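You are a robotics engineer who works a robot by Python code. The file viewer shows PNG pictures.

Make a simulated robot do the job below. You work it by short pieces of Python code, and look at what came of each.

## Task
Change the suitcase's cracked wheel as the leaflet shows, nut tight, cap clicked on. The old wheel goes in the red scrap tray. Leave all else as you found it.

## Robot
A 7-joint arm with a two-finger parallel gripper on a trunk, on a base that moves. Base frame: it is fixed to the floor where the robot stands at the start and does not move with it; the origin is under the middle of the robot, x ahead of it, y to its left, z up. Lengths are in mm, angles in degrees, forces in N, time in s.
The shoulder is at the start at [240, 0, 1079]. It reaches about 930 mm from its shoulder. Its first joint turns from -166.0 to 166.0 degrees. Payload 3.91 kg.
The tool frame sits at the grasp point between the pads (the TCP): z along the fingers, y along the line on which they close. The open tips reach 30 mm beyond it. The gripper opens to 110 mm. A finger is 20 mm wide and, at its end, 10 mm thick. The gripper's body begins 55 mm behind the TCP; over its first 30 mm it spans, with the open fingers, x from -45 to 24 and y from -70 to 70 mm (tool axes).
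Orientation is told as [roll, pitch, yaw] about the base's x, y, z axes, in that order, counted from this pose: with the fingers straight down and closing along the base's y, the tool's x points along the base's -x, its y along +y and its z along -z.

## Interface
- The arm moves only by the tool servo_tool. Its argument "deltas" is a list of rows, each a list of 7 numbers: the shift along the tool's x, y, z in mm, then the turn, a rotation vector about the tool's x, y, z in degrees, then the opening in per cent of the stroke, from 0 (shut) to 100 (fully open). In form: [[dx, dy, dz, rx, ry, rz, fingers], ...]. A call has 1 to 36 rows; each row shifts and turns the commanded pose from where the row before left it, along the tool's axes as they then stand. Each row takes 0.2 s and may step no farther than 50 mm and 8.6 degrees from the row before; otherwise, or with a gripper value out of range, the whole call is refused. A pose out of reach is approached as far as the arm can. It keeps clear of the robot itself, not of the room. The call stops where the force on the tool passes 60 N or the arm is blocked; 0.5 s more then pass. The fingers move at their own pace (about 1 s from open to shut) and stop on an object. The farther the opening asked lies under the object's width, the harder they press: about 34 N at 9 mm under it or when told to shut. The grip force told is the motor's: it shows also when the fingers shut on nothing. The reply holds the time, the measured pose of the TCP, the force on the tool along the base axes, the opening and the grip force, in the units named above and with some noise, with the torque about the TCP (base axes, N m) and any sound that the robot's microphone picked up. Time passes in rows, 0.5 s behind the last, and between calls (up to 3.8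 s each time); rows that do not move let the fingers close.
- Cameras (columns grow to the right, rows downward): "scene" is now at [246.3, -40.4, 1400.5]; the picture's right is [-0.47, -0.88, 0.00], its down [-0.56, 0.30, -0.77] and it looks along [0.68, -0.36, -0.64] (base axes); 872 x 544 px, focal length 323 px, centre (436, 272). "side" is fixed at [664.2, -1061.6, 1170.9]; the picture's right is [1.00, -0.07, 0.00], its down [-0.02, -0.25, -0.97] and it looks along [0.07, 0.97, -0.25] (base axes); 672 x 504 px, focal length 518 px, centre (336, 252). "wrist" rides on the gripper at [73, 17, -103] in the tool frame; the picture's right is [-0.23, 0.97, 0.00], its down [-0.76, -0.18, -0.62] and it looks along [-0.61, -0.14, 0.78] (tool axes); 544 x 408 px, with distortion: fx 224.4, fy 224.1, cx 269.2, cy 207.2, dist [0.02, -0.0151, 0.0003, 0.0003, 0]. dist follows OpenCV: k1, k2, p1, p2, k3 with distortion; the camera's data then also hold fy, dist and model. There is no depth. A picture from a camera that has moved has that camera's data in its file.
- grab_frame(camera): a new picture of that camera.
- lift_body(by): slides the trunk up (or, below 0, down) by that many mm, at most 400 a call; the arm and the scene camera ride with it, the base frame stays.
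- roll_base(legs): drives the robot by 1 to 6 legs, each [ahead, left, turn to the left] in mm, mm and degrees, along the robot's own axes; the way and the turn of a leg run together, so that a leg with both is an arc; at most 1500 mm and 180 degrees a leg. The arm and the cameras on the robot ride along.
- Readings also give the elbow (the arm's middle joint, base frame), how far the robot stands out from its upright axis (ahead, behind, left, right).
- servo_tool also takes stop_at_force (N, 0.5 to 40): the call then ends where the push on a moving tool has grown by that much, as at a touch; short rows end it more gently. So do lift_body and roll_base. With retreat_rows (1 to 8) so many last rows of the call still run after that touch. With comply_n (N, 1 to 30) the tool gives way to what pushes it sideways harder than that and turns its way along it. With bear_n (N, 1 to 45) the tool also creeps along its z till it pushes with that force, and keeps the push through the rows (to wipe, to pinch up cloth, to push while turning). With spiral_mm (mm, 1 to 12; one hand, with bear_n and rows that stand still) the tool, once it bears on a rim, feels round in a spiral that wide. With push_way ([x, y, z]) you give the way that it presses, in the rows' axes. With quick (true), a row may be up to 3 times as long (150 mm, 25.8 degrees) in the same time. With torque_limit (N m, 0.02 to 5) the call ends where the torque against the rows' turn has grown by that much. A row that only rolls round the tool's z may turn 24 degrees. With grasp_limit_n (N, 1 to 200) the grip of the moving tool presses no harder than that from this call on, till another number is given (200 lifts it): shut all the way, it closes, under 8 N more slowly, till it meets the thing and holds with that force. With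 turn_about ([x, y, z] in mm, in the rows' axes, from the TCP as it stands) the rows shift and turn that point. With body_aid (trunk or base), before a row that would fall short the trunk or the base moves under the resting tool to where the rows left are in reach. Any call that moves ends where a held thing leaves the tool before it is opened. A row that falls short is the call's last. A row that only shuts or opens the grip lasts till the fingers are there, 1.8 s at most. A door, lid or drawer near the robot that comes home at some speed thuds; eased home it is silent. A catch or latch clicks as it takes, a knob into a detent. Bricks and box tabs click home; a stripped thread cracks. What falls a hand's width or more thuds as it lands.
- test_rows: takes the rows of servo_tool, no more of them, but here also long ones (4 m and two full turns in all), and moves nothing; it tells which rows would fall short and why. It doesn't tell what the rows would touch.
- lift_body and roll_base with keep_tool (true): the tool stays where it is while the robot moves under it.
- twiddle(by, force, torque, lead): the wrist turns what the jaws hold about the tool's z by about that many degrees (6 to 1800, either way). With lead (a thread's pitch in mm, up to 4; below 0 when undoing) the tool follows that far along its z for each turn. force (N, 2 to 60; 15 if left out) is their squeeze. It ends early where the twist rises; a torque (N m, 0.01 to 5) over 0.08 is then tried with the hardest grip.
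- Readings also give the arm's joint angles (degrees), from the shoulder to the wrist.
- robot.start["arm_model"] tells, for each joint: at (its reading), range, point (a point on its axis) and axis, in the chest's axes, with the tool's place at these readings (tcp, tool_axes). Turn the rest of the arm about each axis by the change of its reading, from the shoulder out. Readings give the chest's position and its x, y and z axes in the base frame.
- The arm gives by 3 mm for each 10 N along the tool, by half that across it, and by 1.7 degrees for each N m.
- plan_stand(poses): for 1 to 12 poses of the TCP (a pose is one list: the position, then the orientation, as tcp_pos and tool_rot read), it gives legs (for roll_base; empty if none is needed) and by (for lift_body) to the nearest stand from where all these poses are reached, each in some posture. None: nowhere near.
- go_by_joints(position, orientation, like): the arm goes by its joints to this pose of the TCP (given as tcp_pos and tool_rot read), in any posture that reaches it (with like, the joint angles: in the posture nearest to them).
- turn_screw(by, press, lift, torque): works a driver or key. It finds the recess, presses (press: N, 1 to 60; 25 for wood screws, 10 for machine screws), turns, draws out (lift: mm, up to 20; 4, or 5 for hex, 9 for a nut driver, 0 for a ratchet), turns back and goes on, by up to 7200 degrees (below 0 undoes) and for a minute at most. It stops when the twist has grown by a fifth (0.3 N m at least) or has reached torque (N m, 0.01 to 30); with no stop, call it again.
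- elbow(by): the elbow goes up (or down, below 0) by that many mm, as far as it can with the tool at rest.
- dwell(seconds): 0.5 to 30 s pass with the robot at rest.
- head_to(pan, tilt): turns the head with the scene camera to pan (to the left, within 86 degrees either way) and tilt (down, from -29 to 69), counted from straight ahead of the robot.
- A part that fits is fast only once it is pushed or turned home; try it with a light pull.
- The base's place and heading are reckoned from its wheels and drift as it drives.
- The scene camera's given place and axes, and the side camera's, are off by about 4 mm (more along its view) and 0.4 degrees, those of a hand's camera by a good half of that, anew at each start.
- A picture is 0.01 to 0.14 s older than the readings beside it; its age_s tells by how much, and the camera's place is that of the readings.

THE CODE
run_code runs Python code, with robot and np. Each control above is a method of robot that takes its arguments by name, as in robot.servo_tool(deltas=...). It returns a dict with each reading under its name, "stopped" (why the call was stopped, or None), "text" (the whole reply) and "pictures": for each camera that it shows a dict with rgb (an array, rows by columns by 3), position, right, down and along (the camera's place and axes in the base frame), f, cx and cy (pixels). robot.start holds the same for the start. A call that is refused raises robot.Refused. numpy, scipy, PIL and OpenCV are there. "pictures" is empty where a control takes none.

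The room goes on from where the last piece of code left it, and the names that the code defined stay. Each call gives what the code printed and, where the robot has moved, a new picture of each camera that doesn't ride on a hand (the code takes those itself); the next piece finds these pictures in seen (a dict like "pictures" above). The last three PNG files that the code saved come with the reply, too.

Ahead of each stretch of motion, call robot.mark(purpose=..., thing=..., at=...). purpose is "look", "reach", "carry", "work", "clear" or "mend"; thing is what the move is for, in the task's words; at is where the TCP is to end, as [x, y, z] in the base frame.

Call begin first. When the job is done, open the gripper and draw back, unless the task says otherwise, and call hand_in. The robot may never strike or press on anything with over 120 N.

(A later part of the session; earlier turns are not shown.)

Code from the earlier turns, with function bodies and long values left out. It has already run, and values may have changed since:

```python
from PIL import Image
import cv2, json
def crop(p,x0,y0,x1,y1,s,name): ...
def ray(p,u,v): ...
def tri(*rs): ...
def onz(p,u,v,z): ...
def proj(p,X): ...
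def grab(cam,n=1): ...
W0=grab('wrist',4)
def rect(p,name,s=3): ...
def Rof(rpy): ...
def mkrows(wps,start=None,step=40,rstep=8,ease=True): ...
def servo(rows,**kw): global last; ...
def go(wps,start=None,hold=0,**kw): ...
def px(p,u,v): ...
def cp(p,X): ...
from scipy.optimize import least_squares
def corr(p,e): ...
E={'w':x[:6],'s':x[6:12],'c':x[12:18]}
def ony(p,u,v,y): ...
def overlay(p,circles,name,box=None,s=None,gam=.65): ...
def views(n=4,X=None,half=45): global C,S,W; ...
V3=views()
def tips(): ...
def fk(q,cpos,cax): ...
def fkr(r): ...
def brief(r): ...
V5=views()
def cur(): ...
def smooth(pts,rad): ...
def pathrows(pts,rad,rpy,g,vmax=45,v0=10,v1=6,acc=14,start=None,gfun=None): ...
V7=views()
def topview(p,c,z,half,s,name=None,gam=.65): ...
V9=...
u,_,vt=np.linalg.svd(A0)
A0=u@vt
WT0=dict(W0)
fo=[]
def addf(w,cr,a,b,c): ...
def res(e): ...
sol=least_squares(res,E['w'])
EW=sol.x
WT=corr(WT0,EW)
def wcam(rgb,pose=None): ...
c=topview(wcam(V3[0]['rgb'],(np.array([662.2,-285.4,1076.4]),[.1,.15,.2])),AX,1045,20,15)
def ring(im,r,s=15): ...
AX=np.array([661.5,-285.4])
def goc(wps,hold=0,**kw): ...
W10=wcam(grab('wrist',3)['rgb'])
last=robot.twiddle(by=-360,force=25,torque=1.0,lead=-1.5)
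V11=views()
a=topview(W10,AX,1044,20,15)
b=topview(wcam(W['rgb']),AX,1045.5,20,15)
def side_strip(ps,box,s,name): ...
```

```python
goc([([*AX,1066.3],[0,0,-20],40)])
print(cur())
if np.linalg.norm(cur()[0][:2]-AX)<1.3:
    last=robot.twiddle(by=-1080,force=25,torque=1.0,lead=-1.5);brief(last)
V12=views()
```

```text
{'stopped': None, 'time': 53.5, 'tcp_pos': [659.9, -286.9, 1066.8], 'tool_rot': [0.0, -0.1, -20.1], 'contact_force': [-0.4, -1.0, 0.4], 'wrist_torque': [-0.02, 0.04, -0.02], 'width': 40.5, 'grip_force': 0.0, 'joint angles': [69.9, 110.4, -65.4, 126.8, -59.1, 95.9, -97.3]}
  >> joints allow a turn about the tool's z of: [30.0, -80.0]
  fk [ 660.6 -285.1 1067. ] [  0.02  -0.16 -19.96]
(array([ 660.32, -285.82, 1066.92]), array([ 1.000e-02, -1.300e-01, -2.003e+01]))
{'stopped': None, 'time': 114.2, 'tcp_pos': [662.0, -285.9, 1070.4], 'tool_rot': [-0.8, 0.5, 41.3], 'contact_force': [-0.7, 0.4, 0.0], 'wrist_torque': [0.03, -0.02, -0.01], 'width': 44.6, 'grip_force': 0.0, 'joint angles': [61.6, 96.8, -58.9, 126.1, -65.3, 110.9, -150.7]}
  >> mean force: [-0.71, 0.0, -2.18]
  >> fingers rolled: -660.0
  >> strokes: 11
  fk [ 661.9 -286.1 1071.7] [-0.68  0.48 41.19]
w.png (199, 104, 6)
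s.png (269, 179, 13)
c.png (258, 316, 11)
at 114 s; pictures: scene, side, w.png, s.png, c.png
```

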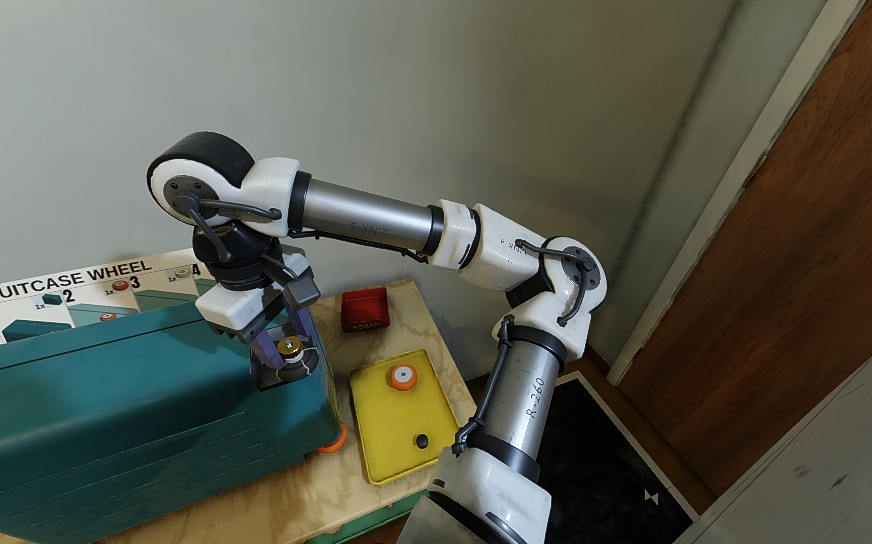

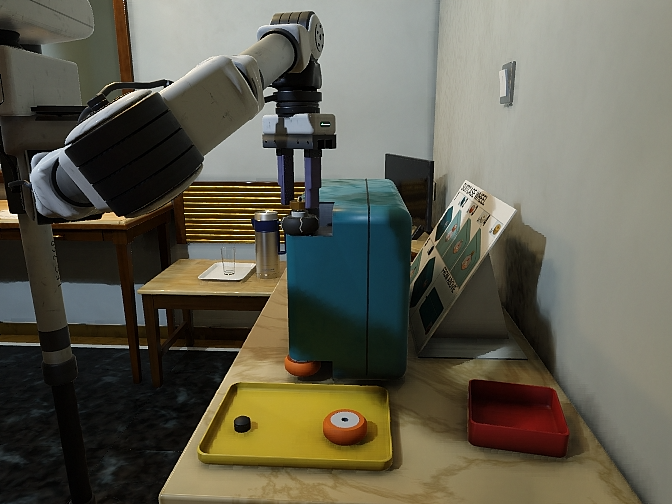

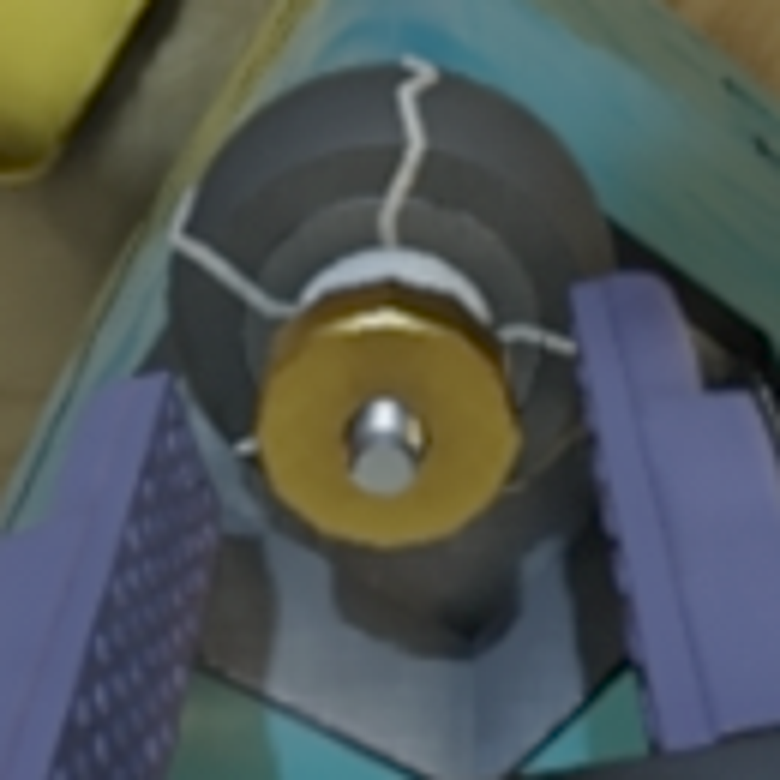

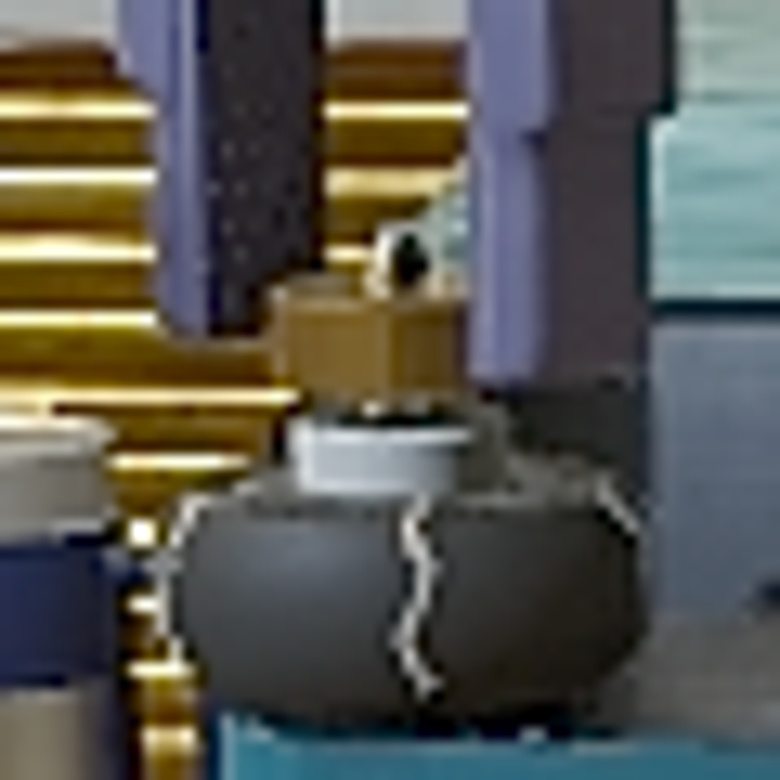

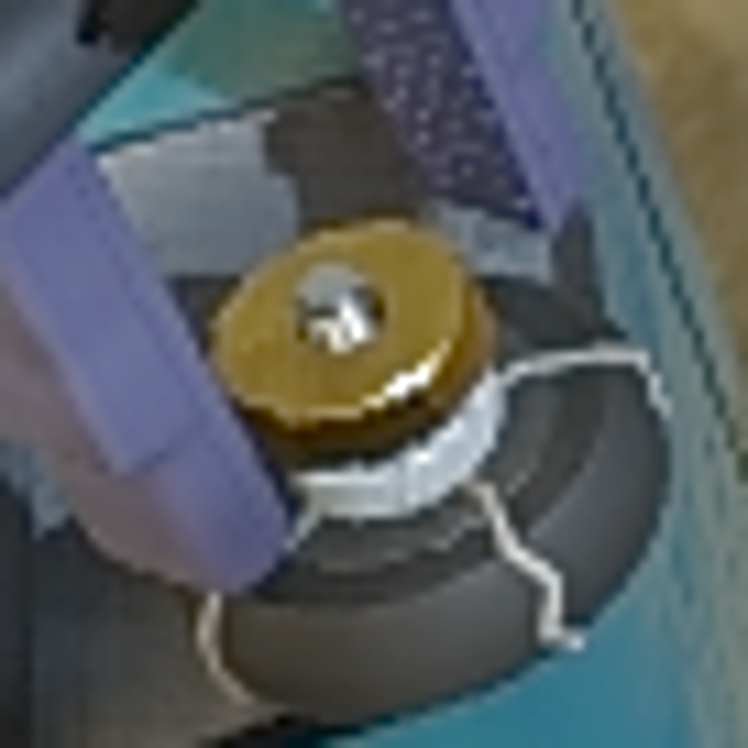

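```python
goc([([*AX,1068.0],[0,0,-20],40)])
print(cur())
if np.linalg.norm(cur()[0][:2]-AX)<1.5:
    last=robot.twiddle(by=-660,force=25,torque=1.0,lead=-1.25);brief(last)
V13=views()
side_strip([V5[1],V11[1],V12[1],V13[1]],(284,184,316,224),12,'s.png')
```

```text
{'stopped': None, 'time': 116.3, 'tcp_pos': [662.6, -285.3, 1068.4], 'tool_rot': [-0.1, -0.2, -20.3], 'contact_force': [0.1, 0.2, 0.4], 'wrist_torque': [0.0, 0.03, -0.04], 'width': 40.6, 'grip_force': 0.0, 'joint angles': [68.7, 108.7, -64.9, 126.6, -60.1, 97.7, -95.9]}
  >> joints allow a turn about the tool's z of: [40.0, -80.0]
  fk [ 661.1 -285.4 1067.9] [ -0.18  -0.17 -20.29]
(array([ 661.7 , -285.36, 1068.1 ]), array([ -0.14 ,  -0.185, -20.295]))
{'stopped': 'it has come off its thread and is still held', 'time': 155.6, 'tcp_pos': [664.0, -286.0, 1075.8], 'tool_rot': [0.7, -0.6, 39.8], 'contact_force': [-0.4, 0.2, 0.1], 'wrist_torque': [-0.01, 0.01, -0.01], 'width': 28.5, 'grip_force': 20.4, 'joint angles': [65.0, 101.3, -60.8, 125.6, -62.6, 105.1, -152.7]}
  >> fingers rolled: -420.0
  >> strokes: 7
  >> stopped: it has come off its thread and is still held
  fk [ 662.8 -285.8 1075.3] [ 0.65 -0.62 39.9 ]
w.png (198, 105, 6)
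s.png (270, 175, 13)
c.png (256, 313, 11)
at 156 s; pictures: scene, side, w.png, c.png, s.png
```

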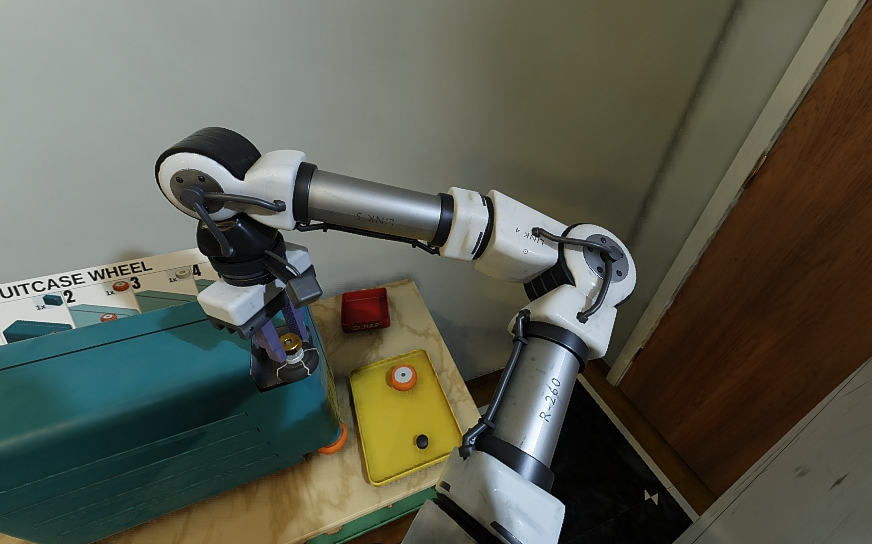

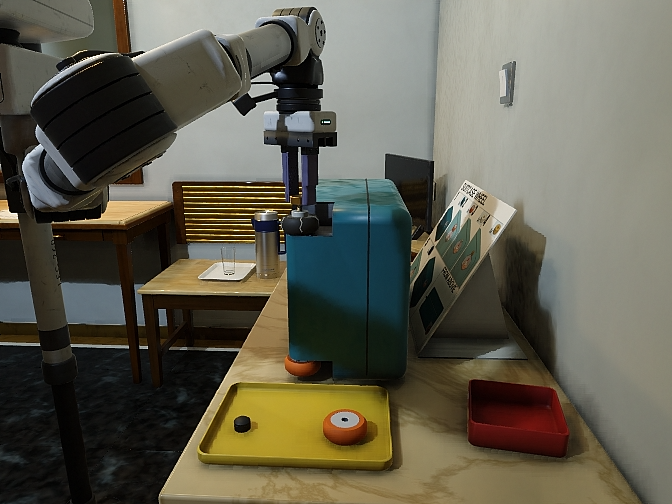

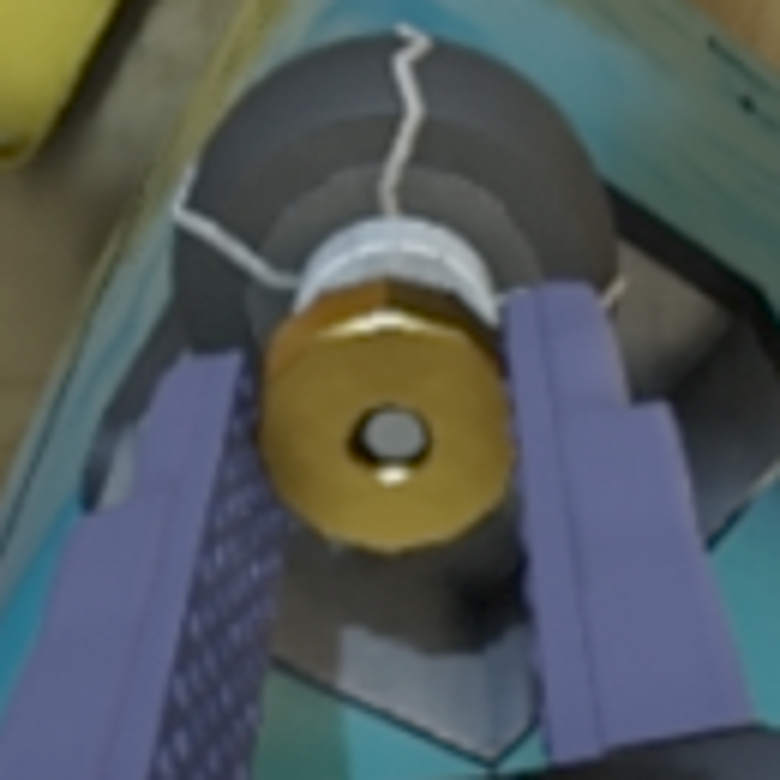

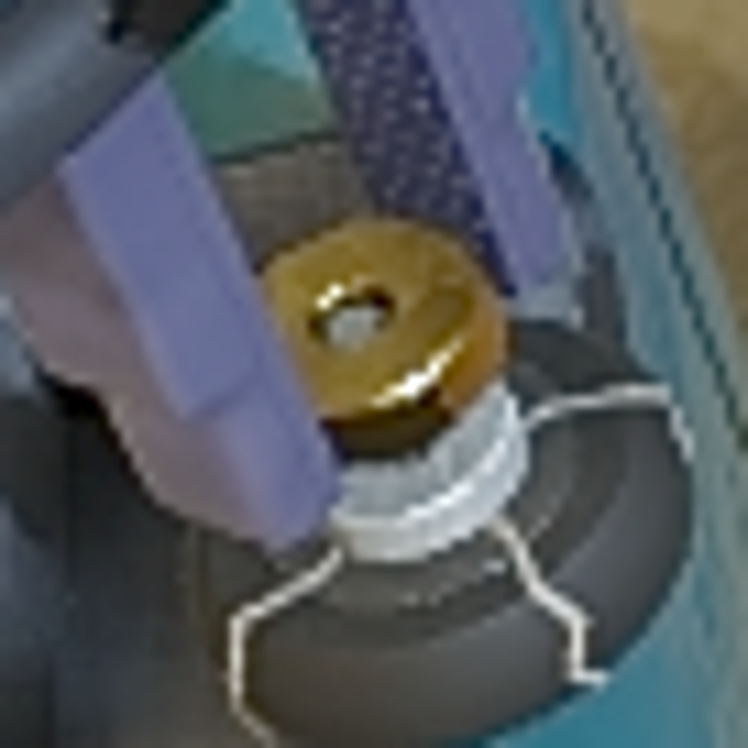

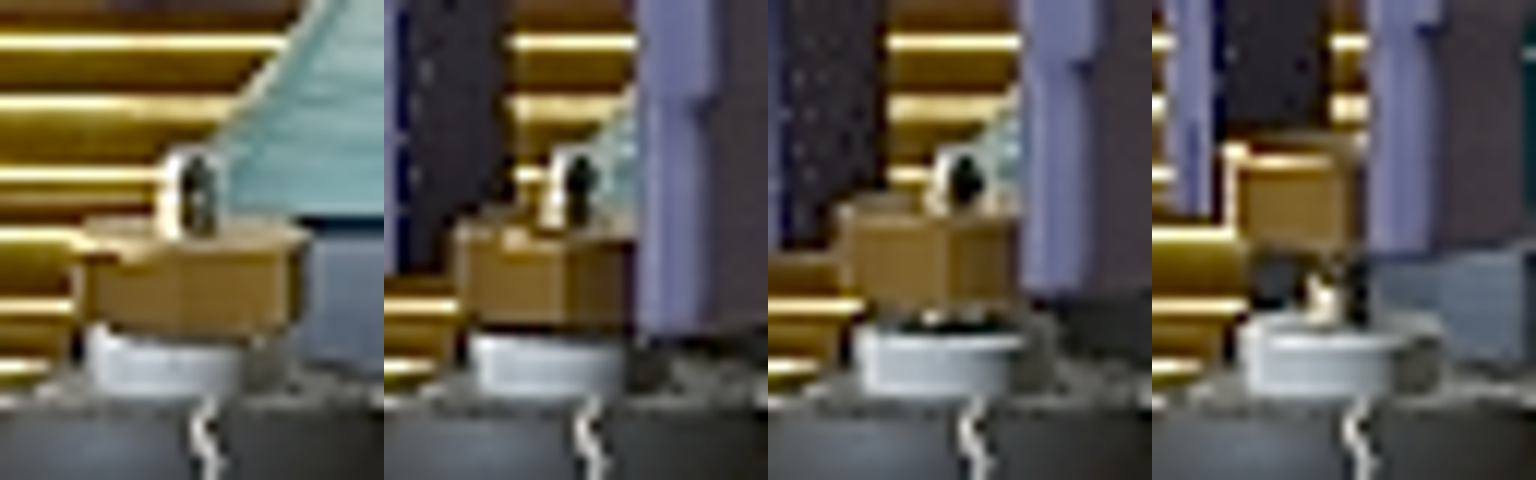

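```python
NUTP=np.array([619,-436.])
robot.mark(purpose='carry',thing='nut',at=[*NUTP,795])
p0,r0=cur()
pre=mkrows([(p0+[0,0,18],r0,0,6)],(p0,r0));p1=p0+[0,0,18]
rows=pre+pathrows([p1+[0,0,18],[630,-436,p1[2]+18],[*NUTP,900],[*NUTP,801]],[(18,30),(90,110),60],[0,0,0],0,start=(p1,r0))
t=robot.test_rows(deltas=rows)['text'];print(len(rows),t)
if t.startswith('every'):
    servo(rows)
    if last['stopped'] is None and last['width']>24:
        servo([[0,0,1.5,0,0,0,0]]*8,stop_at_force=2.5)
    V14=views()
```

```text
16 every row is in reach
{'stopped': None, 'time': 159.2, 'tcp_pos': [620.1, -436.0, 801.4], 'tool_rot': [0.1, -0.1, 0.0], 'contact_force': [-0.5, 0.3, -0.5], 'wrist_torque': [0.02, 0.01, -0.01], 'width': 28.2, 'grip_force': 33.4, 'joint angles': [95.4, 83.9, -100.8, 136.0, -102.0, 86.9, -138.9]}
  >> joints allow a turn about the tool's z of: [320.0, -30.0]
  fk [ 618.8 -435.1  801.7] [ 0.04 -0.04  0.11]
{'stopped': "stopped in row 7: the force on the tool changed by as much as was asked; the commanded pose now lies on the row's line, as far along as the tool got", 'time': 161.0, 'tcp_pos': [619.1, -436.2, 794.4], 'tool_rot': [0.1, 0.0, 0.1], 'contact_force': [-0.6, 0.9, 1.3], 'wrist_torque': [-0.03, 0.03, -0.01], 'width': 28.2, 'grip_force': 32.8, 'joint angles': [95.3, 83.6, -102.0, 135.6, -103.1, 86.2, -138.9]}
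  >> joints allow a turn about the tool's z of: [320.0, -30.0]
  >> stopped in row 7: the force on the tool changed by as much as was asked; the commanded pose now lies on the row's line, as far along as the tool got
  fk [ 619.3 -435.5  794.2] [ 0.02 -0.08  0.02]
w.png (198, 103, 6)
s.png (238, 396, 11)
c.png (391, 399, 17)
at 161 s; pictures: scene, side, w.png, s.png, c.png
```

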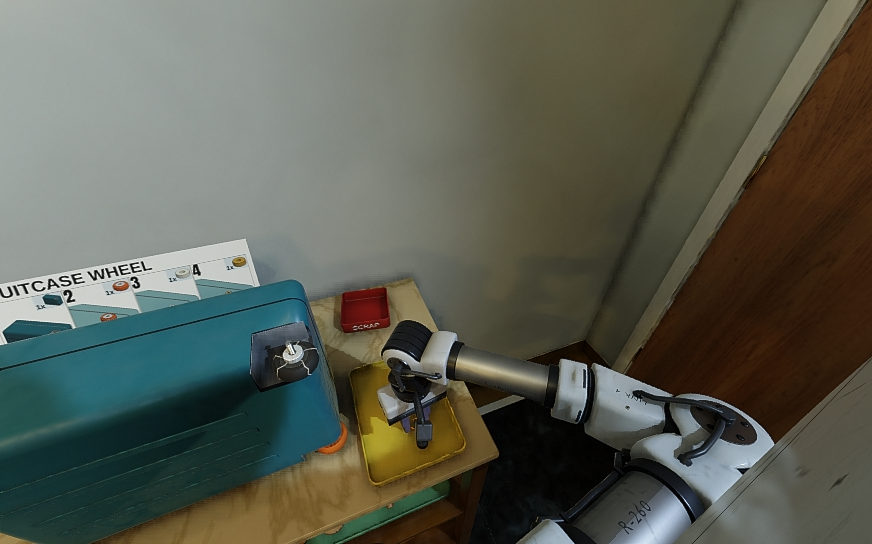

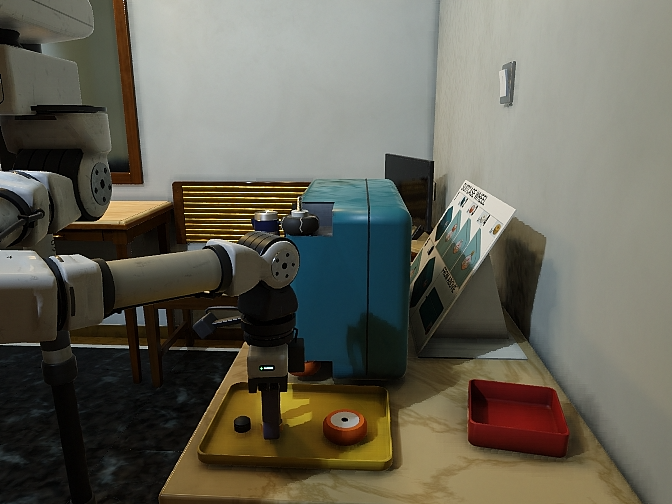

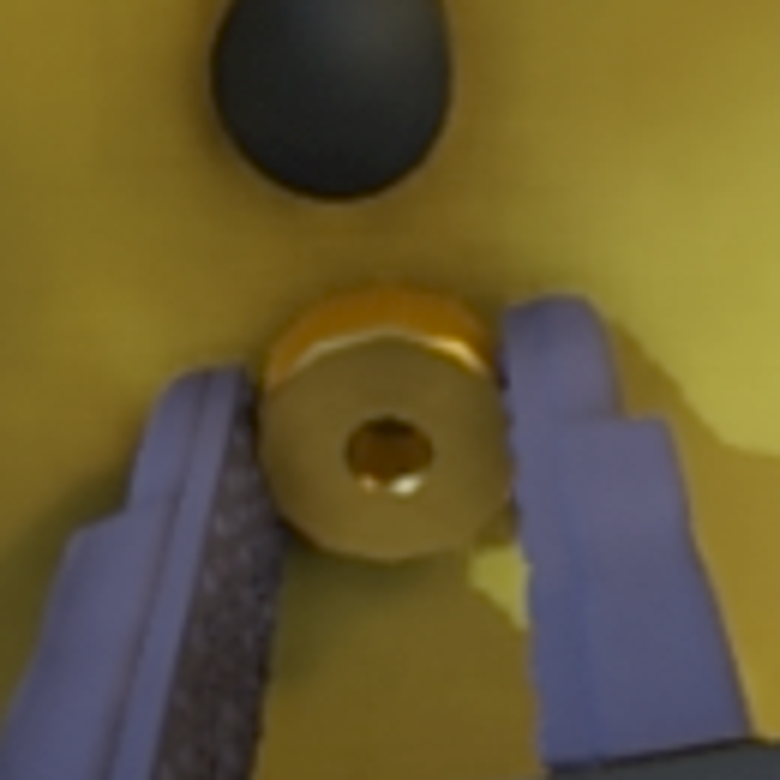

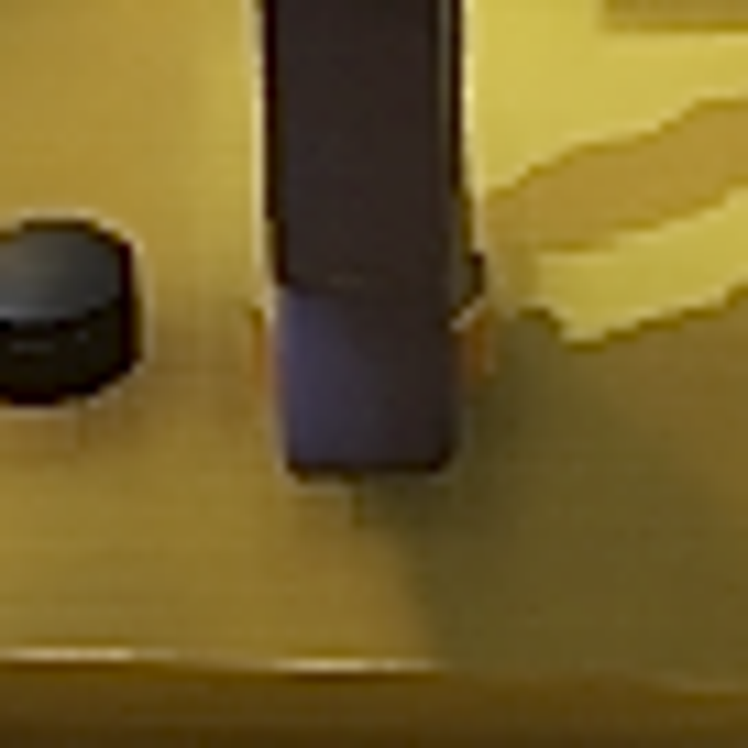

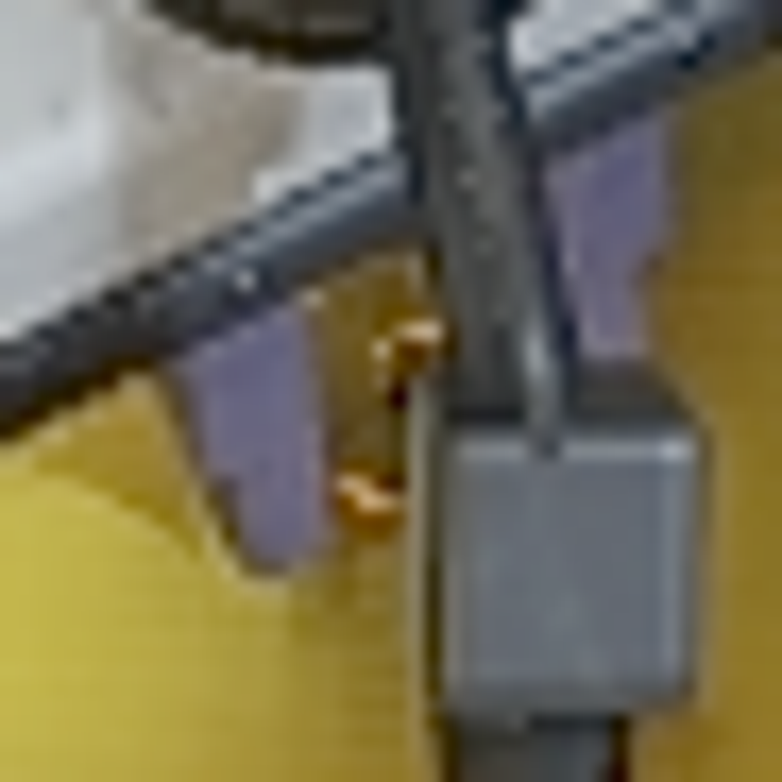

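```python
NUT_SET=cur()[0];print(NUT_SET)
robot.mark(purpose='clear',thing='nut',at=[*NUT_SET[:2],830])
servo([[0,0,0,0,0,0,40/1.1]])
V15=views()
robot.mark(purpose='reach',thing='washer',at=[*AX,1057])
rows=pathrows([[*NUT_SET[:2],900],[635,-410,1120],[*AX,1120],[*AX,1068]],[50,(90,70),(50,30)],[0,0,0],40)
t=robot.test_rows(deltas=rows)['text'];print(len(rows),t)
if t.startswith('every'):
    servo(rows); V16=views(); print(cur())
    a=topview(wcam(W['rgb']),AX,1033,20,15);Image.fromarray(ring(a,[12.5,4.5])).save('c.png')
    overlay(S,[(662.2,AX[1],1034,12.5),(662.2,AX[1],1026,12.5),(662.2,AX[1],1026,18),(*cur()[0][:2],cur()[0][2]-30,25)],'s.png')
```

```text
[ 619.22 -435.78  794.28]
{'stopped': None, 'time': 161.7, 'tcp_pos': [619.1, -436.2, 794.4], 'tool_rot': [0.1, 0.0, 0.1], 'contact_force': [-0.3, -0.1, 0.5], 'wrist_torque': [0.0, -0.03, 0.03], 'width': 40.3, 'grip_force': 0.1, 'joint angles': [95.3, 83.6, -102.0, 135.6, -103.1, 86.2, -138.9]}
  >> mean force: [-0.21, 0.03, 0.17]
  >> joints allow a turn about the tool's z of: [320.0, -30.0]
  fk [ 619.4 -435.5  794.2] [ 0.02 -0.08  0.01]
w.png (198, 102, 6)
s.png (238, 396, 11)
c.png (391, 399, 17)
14 every row is in reach
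{'stopped': None, 'time': 165.0, 'tcp_pos': [661.1, -285.3, 1067.4], 'tool_rot': [0.1, 0.0, 0.0], 'contact_force': [-0.9, 0.4, 0.7], 'wrist_torque': [0.0, 0.0, 0.03], 'width': 40.3, 'grip_force': 0.1, 'joint angles': [69.2, 109.3, -65.1, 126.7, -59.7, 96.9, -116.7]}
  >> joints allow a turn about the tool's z of: [40.0, -60.0]
  fk [ 660.6 -285.3 1068.2] [-0.02 -0.13  0.09]
w.png (198, 102, 6)
s.png (268, 181, 13)
c.png (258, 319, 11)
(array([ 660.8 , -285.3 , 1067.88]), array([ 0.04 , -0.065,  0.045]))
s.png (270, 192, 16)
at 165 s; pictures: scene, side, w.png, c.png, s.png
```

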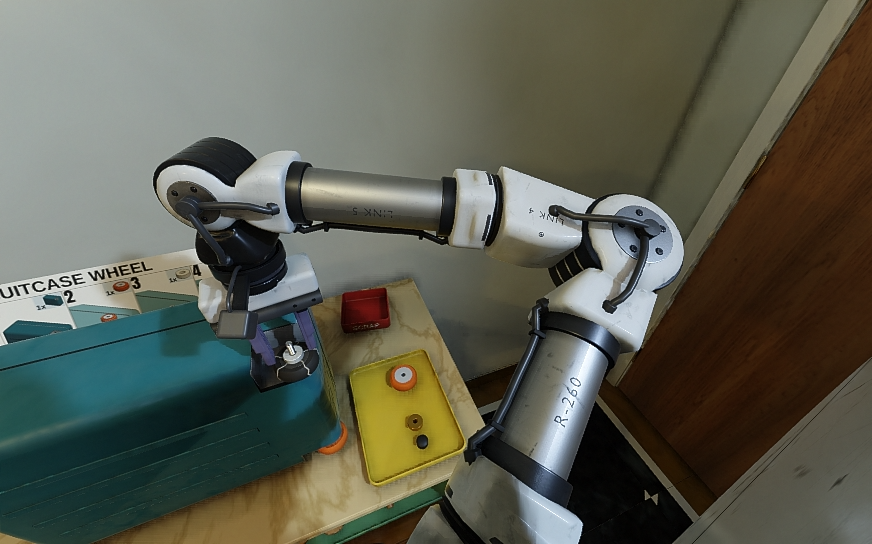

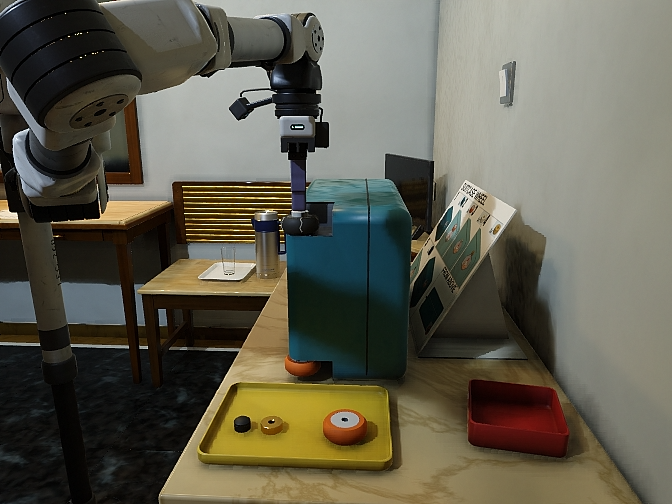

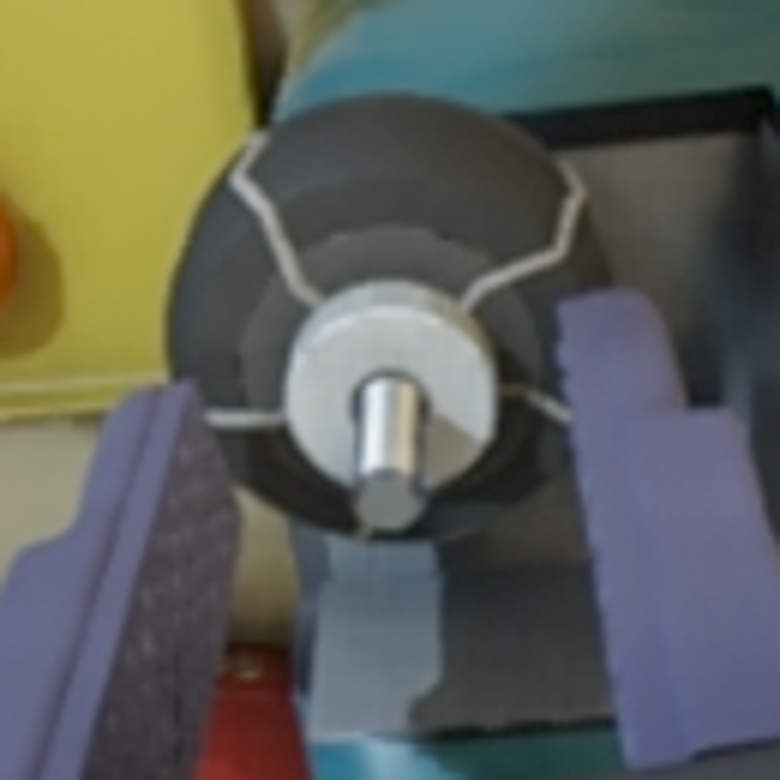

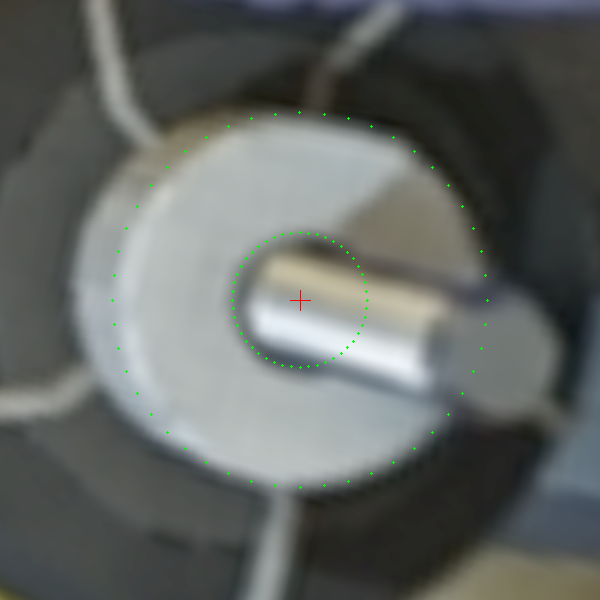

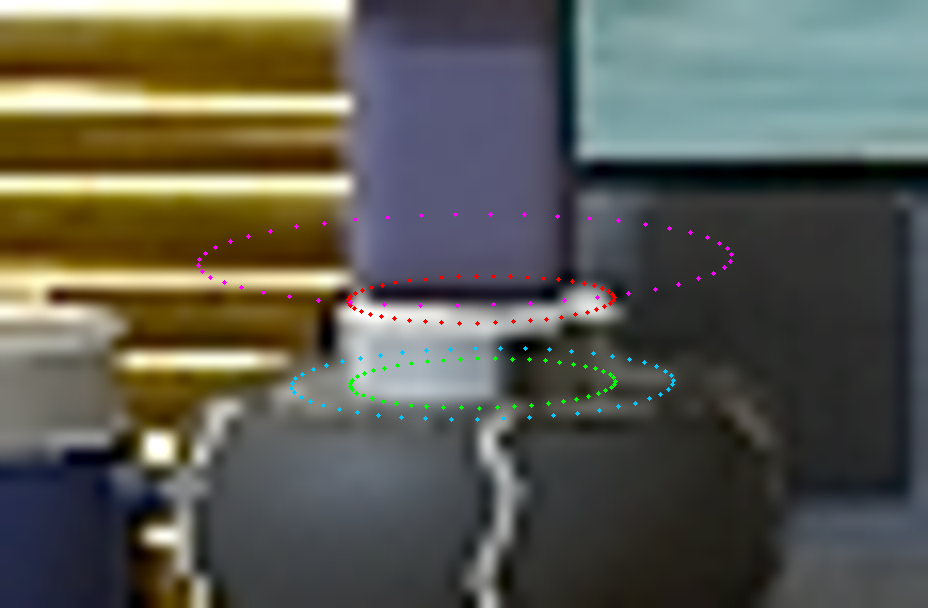

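```python
AX=np.array([661.7,-285.5])
goc([([*AX,1057.6],[0,0,0],34,6)])
servo([[0,0,0,0,0,0,0]]*2)
WAS_GRIP=cur();W17=wcam(grab('wrist',3)['rgb'])
if 22<last['width']<26.5 and np.linalg.norm(last['contact_force'])<6:
    servo([[0,0,-4,0,0,0,0]]+[[0,0,-7,0,0,0,0]]*5,stop_at_force=8)
V18=views()
```

```text
{'stopped': None, 'time': 165.8, 'tcp_pos': [661.4, -285.7, 1058.1], 'tool_rot': [0.1, 0.0, 0.0], 'contact_force': [0.0, -1.0, 0.8], 'wrist_torque': [0.04, 0.02, 0.01], 'width': 34.0, 'grip_force': 0.1, 'joint angles': [69.2, 108.6, -66.4, 127.4, -60.9, 96.2, -116.6]}
  >> joints allow a turn about the tool's z of: [40.0, -60.0]
  fk [ 661.8 -286.4 1057.8] [-0.03 -0.01  0.03]
{'stopped': None, 'time': 166.8, 'tcp_pos': [661.4, -285.7, 1058.1], 'tool_rot': [0.1, 0.0, 0.0], 'contact_force': [0.4, -0.6, -0.5], 'wrist_torque': [0.01, -0.02, 0.02], 'width': 23.4, 'grip_force': 34.7, 'joint angles': [69.2, 108.6, -66.4, 127.4, -60.9, 96.2, -116.6]}
  >> mean force: [-0.02, 0.05, -0.06]
  >> joints allow a turn about the tool's z of: [40.0, -60.0]
  fk [ 661.8 -286.4 1057.8] [-0.03 -0.01  0.03]
{'stopped': None, 'time': 168.8, 'tcp_pos': [662.2, -286.2, 1095.1], 'tool_rot': [0.1, 0.0, 0.1], 'contact_force': [0.2, 0.0, -0.1], 'wrist_torque': [0.01, -0.03, -0.01], 'width': 23.4, 'grip_force': 34.2, 'joint angles': [68.7, 110.7, -62.1, 123.6, -57.0, 99.7, -117.4]}
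  >> joints allow a turn about the tool's z of: [30.0, -60.0]
  fk [ 662.  -285.9 1096.2] [ 0.02 -0.01  0.09]
w.png (198, 103, 6)
s.png (268, 162, 12)
c.png (251, 304, 11)
at 169 s; pictures: scene, side, w.png, s.png, c.png
```

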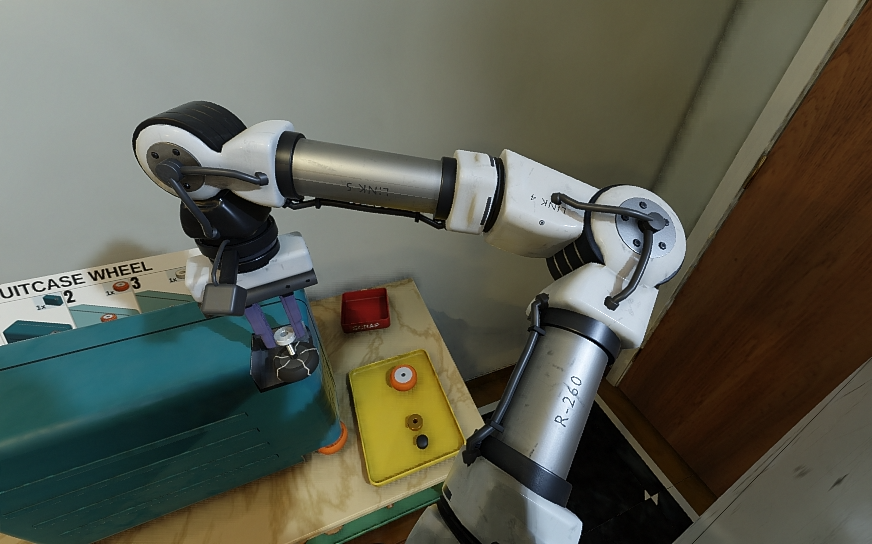

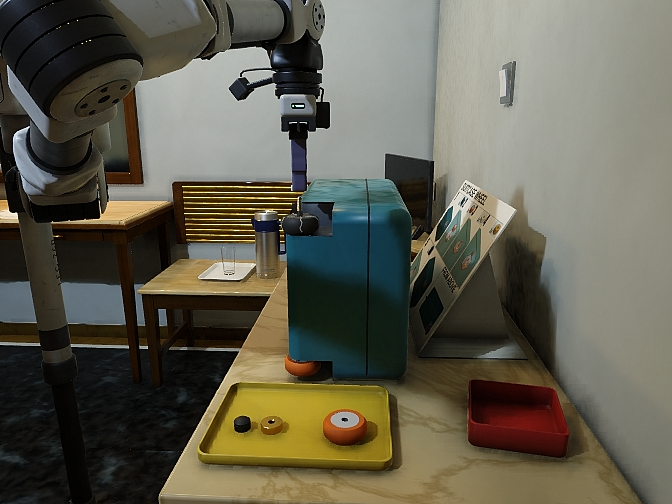

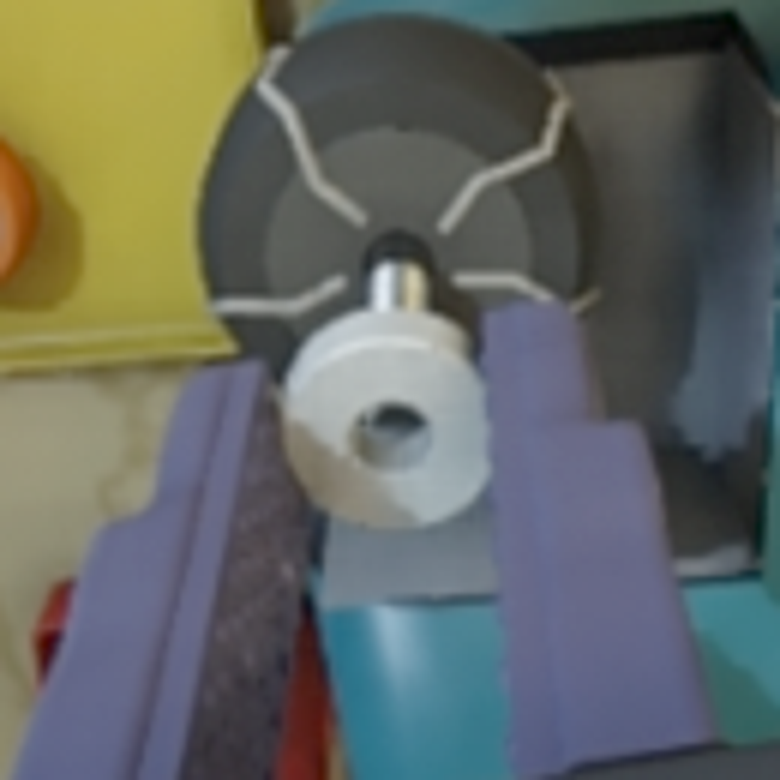

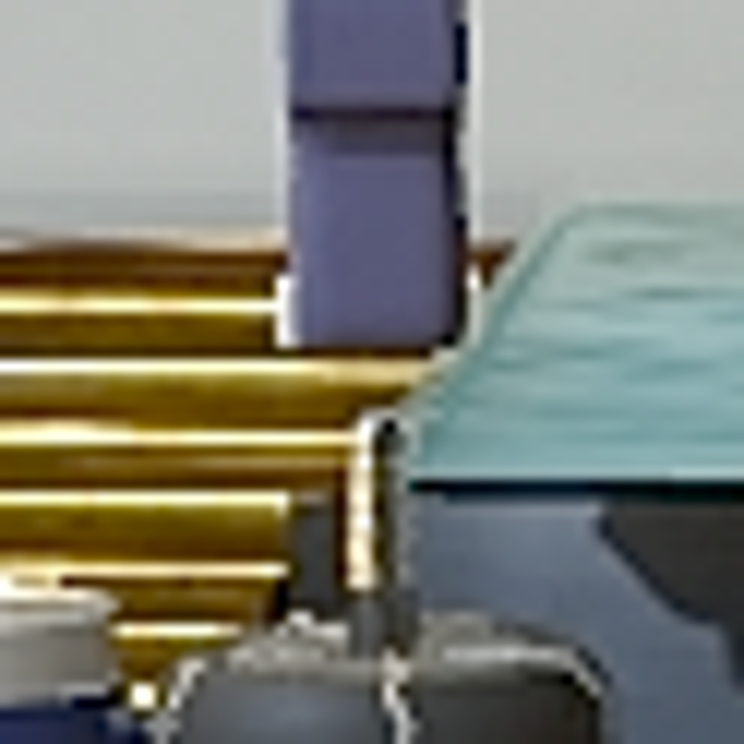

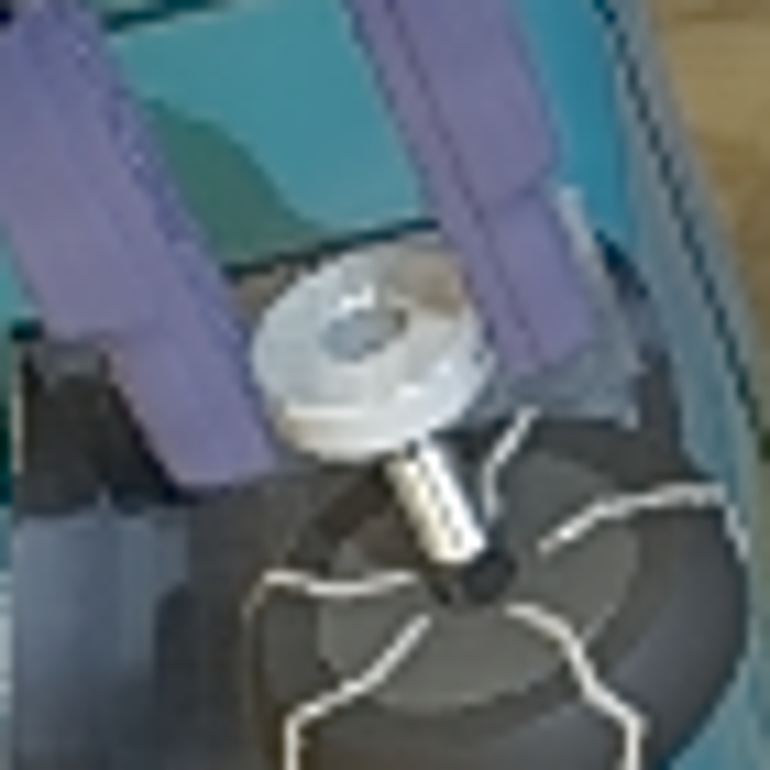

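```python
WASP=np.array([659,-436.])
robot.mark(purpose='carry',thing='washer',at=[*WASP,794])
p0,r0=cur()
rows=pathrows([p0+[0,0,10],[660,-436,p0[2]+10],[*WASP,800]],[(10,25),(90,110)],[0,0,0],0)
t=robot.test_rows(deltas=rows)['text'];print(len(rows),t)
if t.startswith('every'):
    servo(rows)
    if last['stopped'] is None and last['width']>20:
        servo([[0,0,1.5,0,0,0,0]]*8,stop_at_force=2.5)
    V19=views()
Wc=wcam(V18[0]['rgb'],(np.array([662.1,-286,1095.8]),[0,0,0.1]))
a=topview(Wc,AX,1001,70,5);b=topview(Wc,AX,1048,70,5)
Image.fromarray(np.hstack([ring(x,[28.5,50],5) for x in (a,b)])).save('c.png')
print('red',[onz(V18[2],*uv,792) for uv in [(342,293),(386,288),(389,317),(341,324)]],[onz(V18[1],*uv,792) for uv in [(469,380),(553,388),(570,434),(468,421)]])
```

```text
13 every row is in reach
{'stopped': None, 'time': 171.8, 'tcp_pos': [658.3, -437.9, 798.3], 'tool_rot': [0.1, 0.0, 0.0], 'contact_force': [-0.8, -0.8, -0.3], 'wrist_torque': [-0.02, 0.02, 0.01], 'width': 23.4, 'grip_force': 34.2, 'joint angles': [88.4, 89.5, -102.2, 129.4, -98.2, 80.9, -138.6]}
  >> joints allow a turn about the tool's z of: [320.0, -30.0]
  fk [ 659.1 -437.   800.4] [ 0.01 -0.01  0.01]
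{'stopped': "stopped in row 6: the force on the tool changed by as much as was asked; the commanded pose now lies on the row's line, as far along as the tool got", 'time': 173.6, 'tcp_pos': [659.0, -437.5, 794.0], 'tool_rot': [0.1, 0.0, 0.0], 'contact_force': [-0.8, 0.3, -0.2], 'wrist_torque': [0.03, -0.03, -0.03], 'width': 23.4, 'grip_force': 34.0, 'joint angles': [88.3, 89.3, -102.9, 129.3, -98.8, 80.5, -138.5]}
  >> joints allow a turn about the tool's z of: [320.0, -30.0]
  >> stopped in row 6: the force on the tool changed by as much as was asked; the commanded pose now lies on the row's line, as far along as the tool got
  fk [ 658.8 -436.6  795.7] [-0.01 -0.    0.02]
w.png (199, 102, 6)
s.png (267, 395, 11)
c.png (384, 383, 18)
red [array([1018.7, -409.4,  792. ]), array([ 980.6, -522.3,  792. ]), array([ 876.1, -489. ,  792. ]), array([ 910.6, -376.5,  792. ])] [array([ 908. , -379.1,  792. ]), array([1021., -411.,  792.]), array([ 988.8, -520.4,  792. ]), array([ 872.5, -483.5,  792. ])]
at 174 s; pictures: scene, side, w.png, s.png, c.png
```

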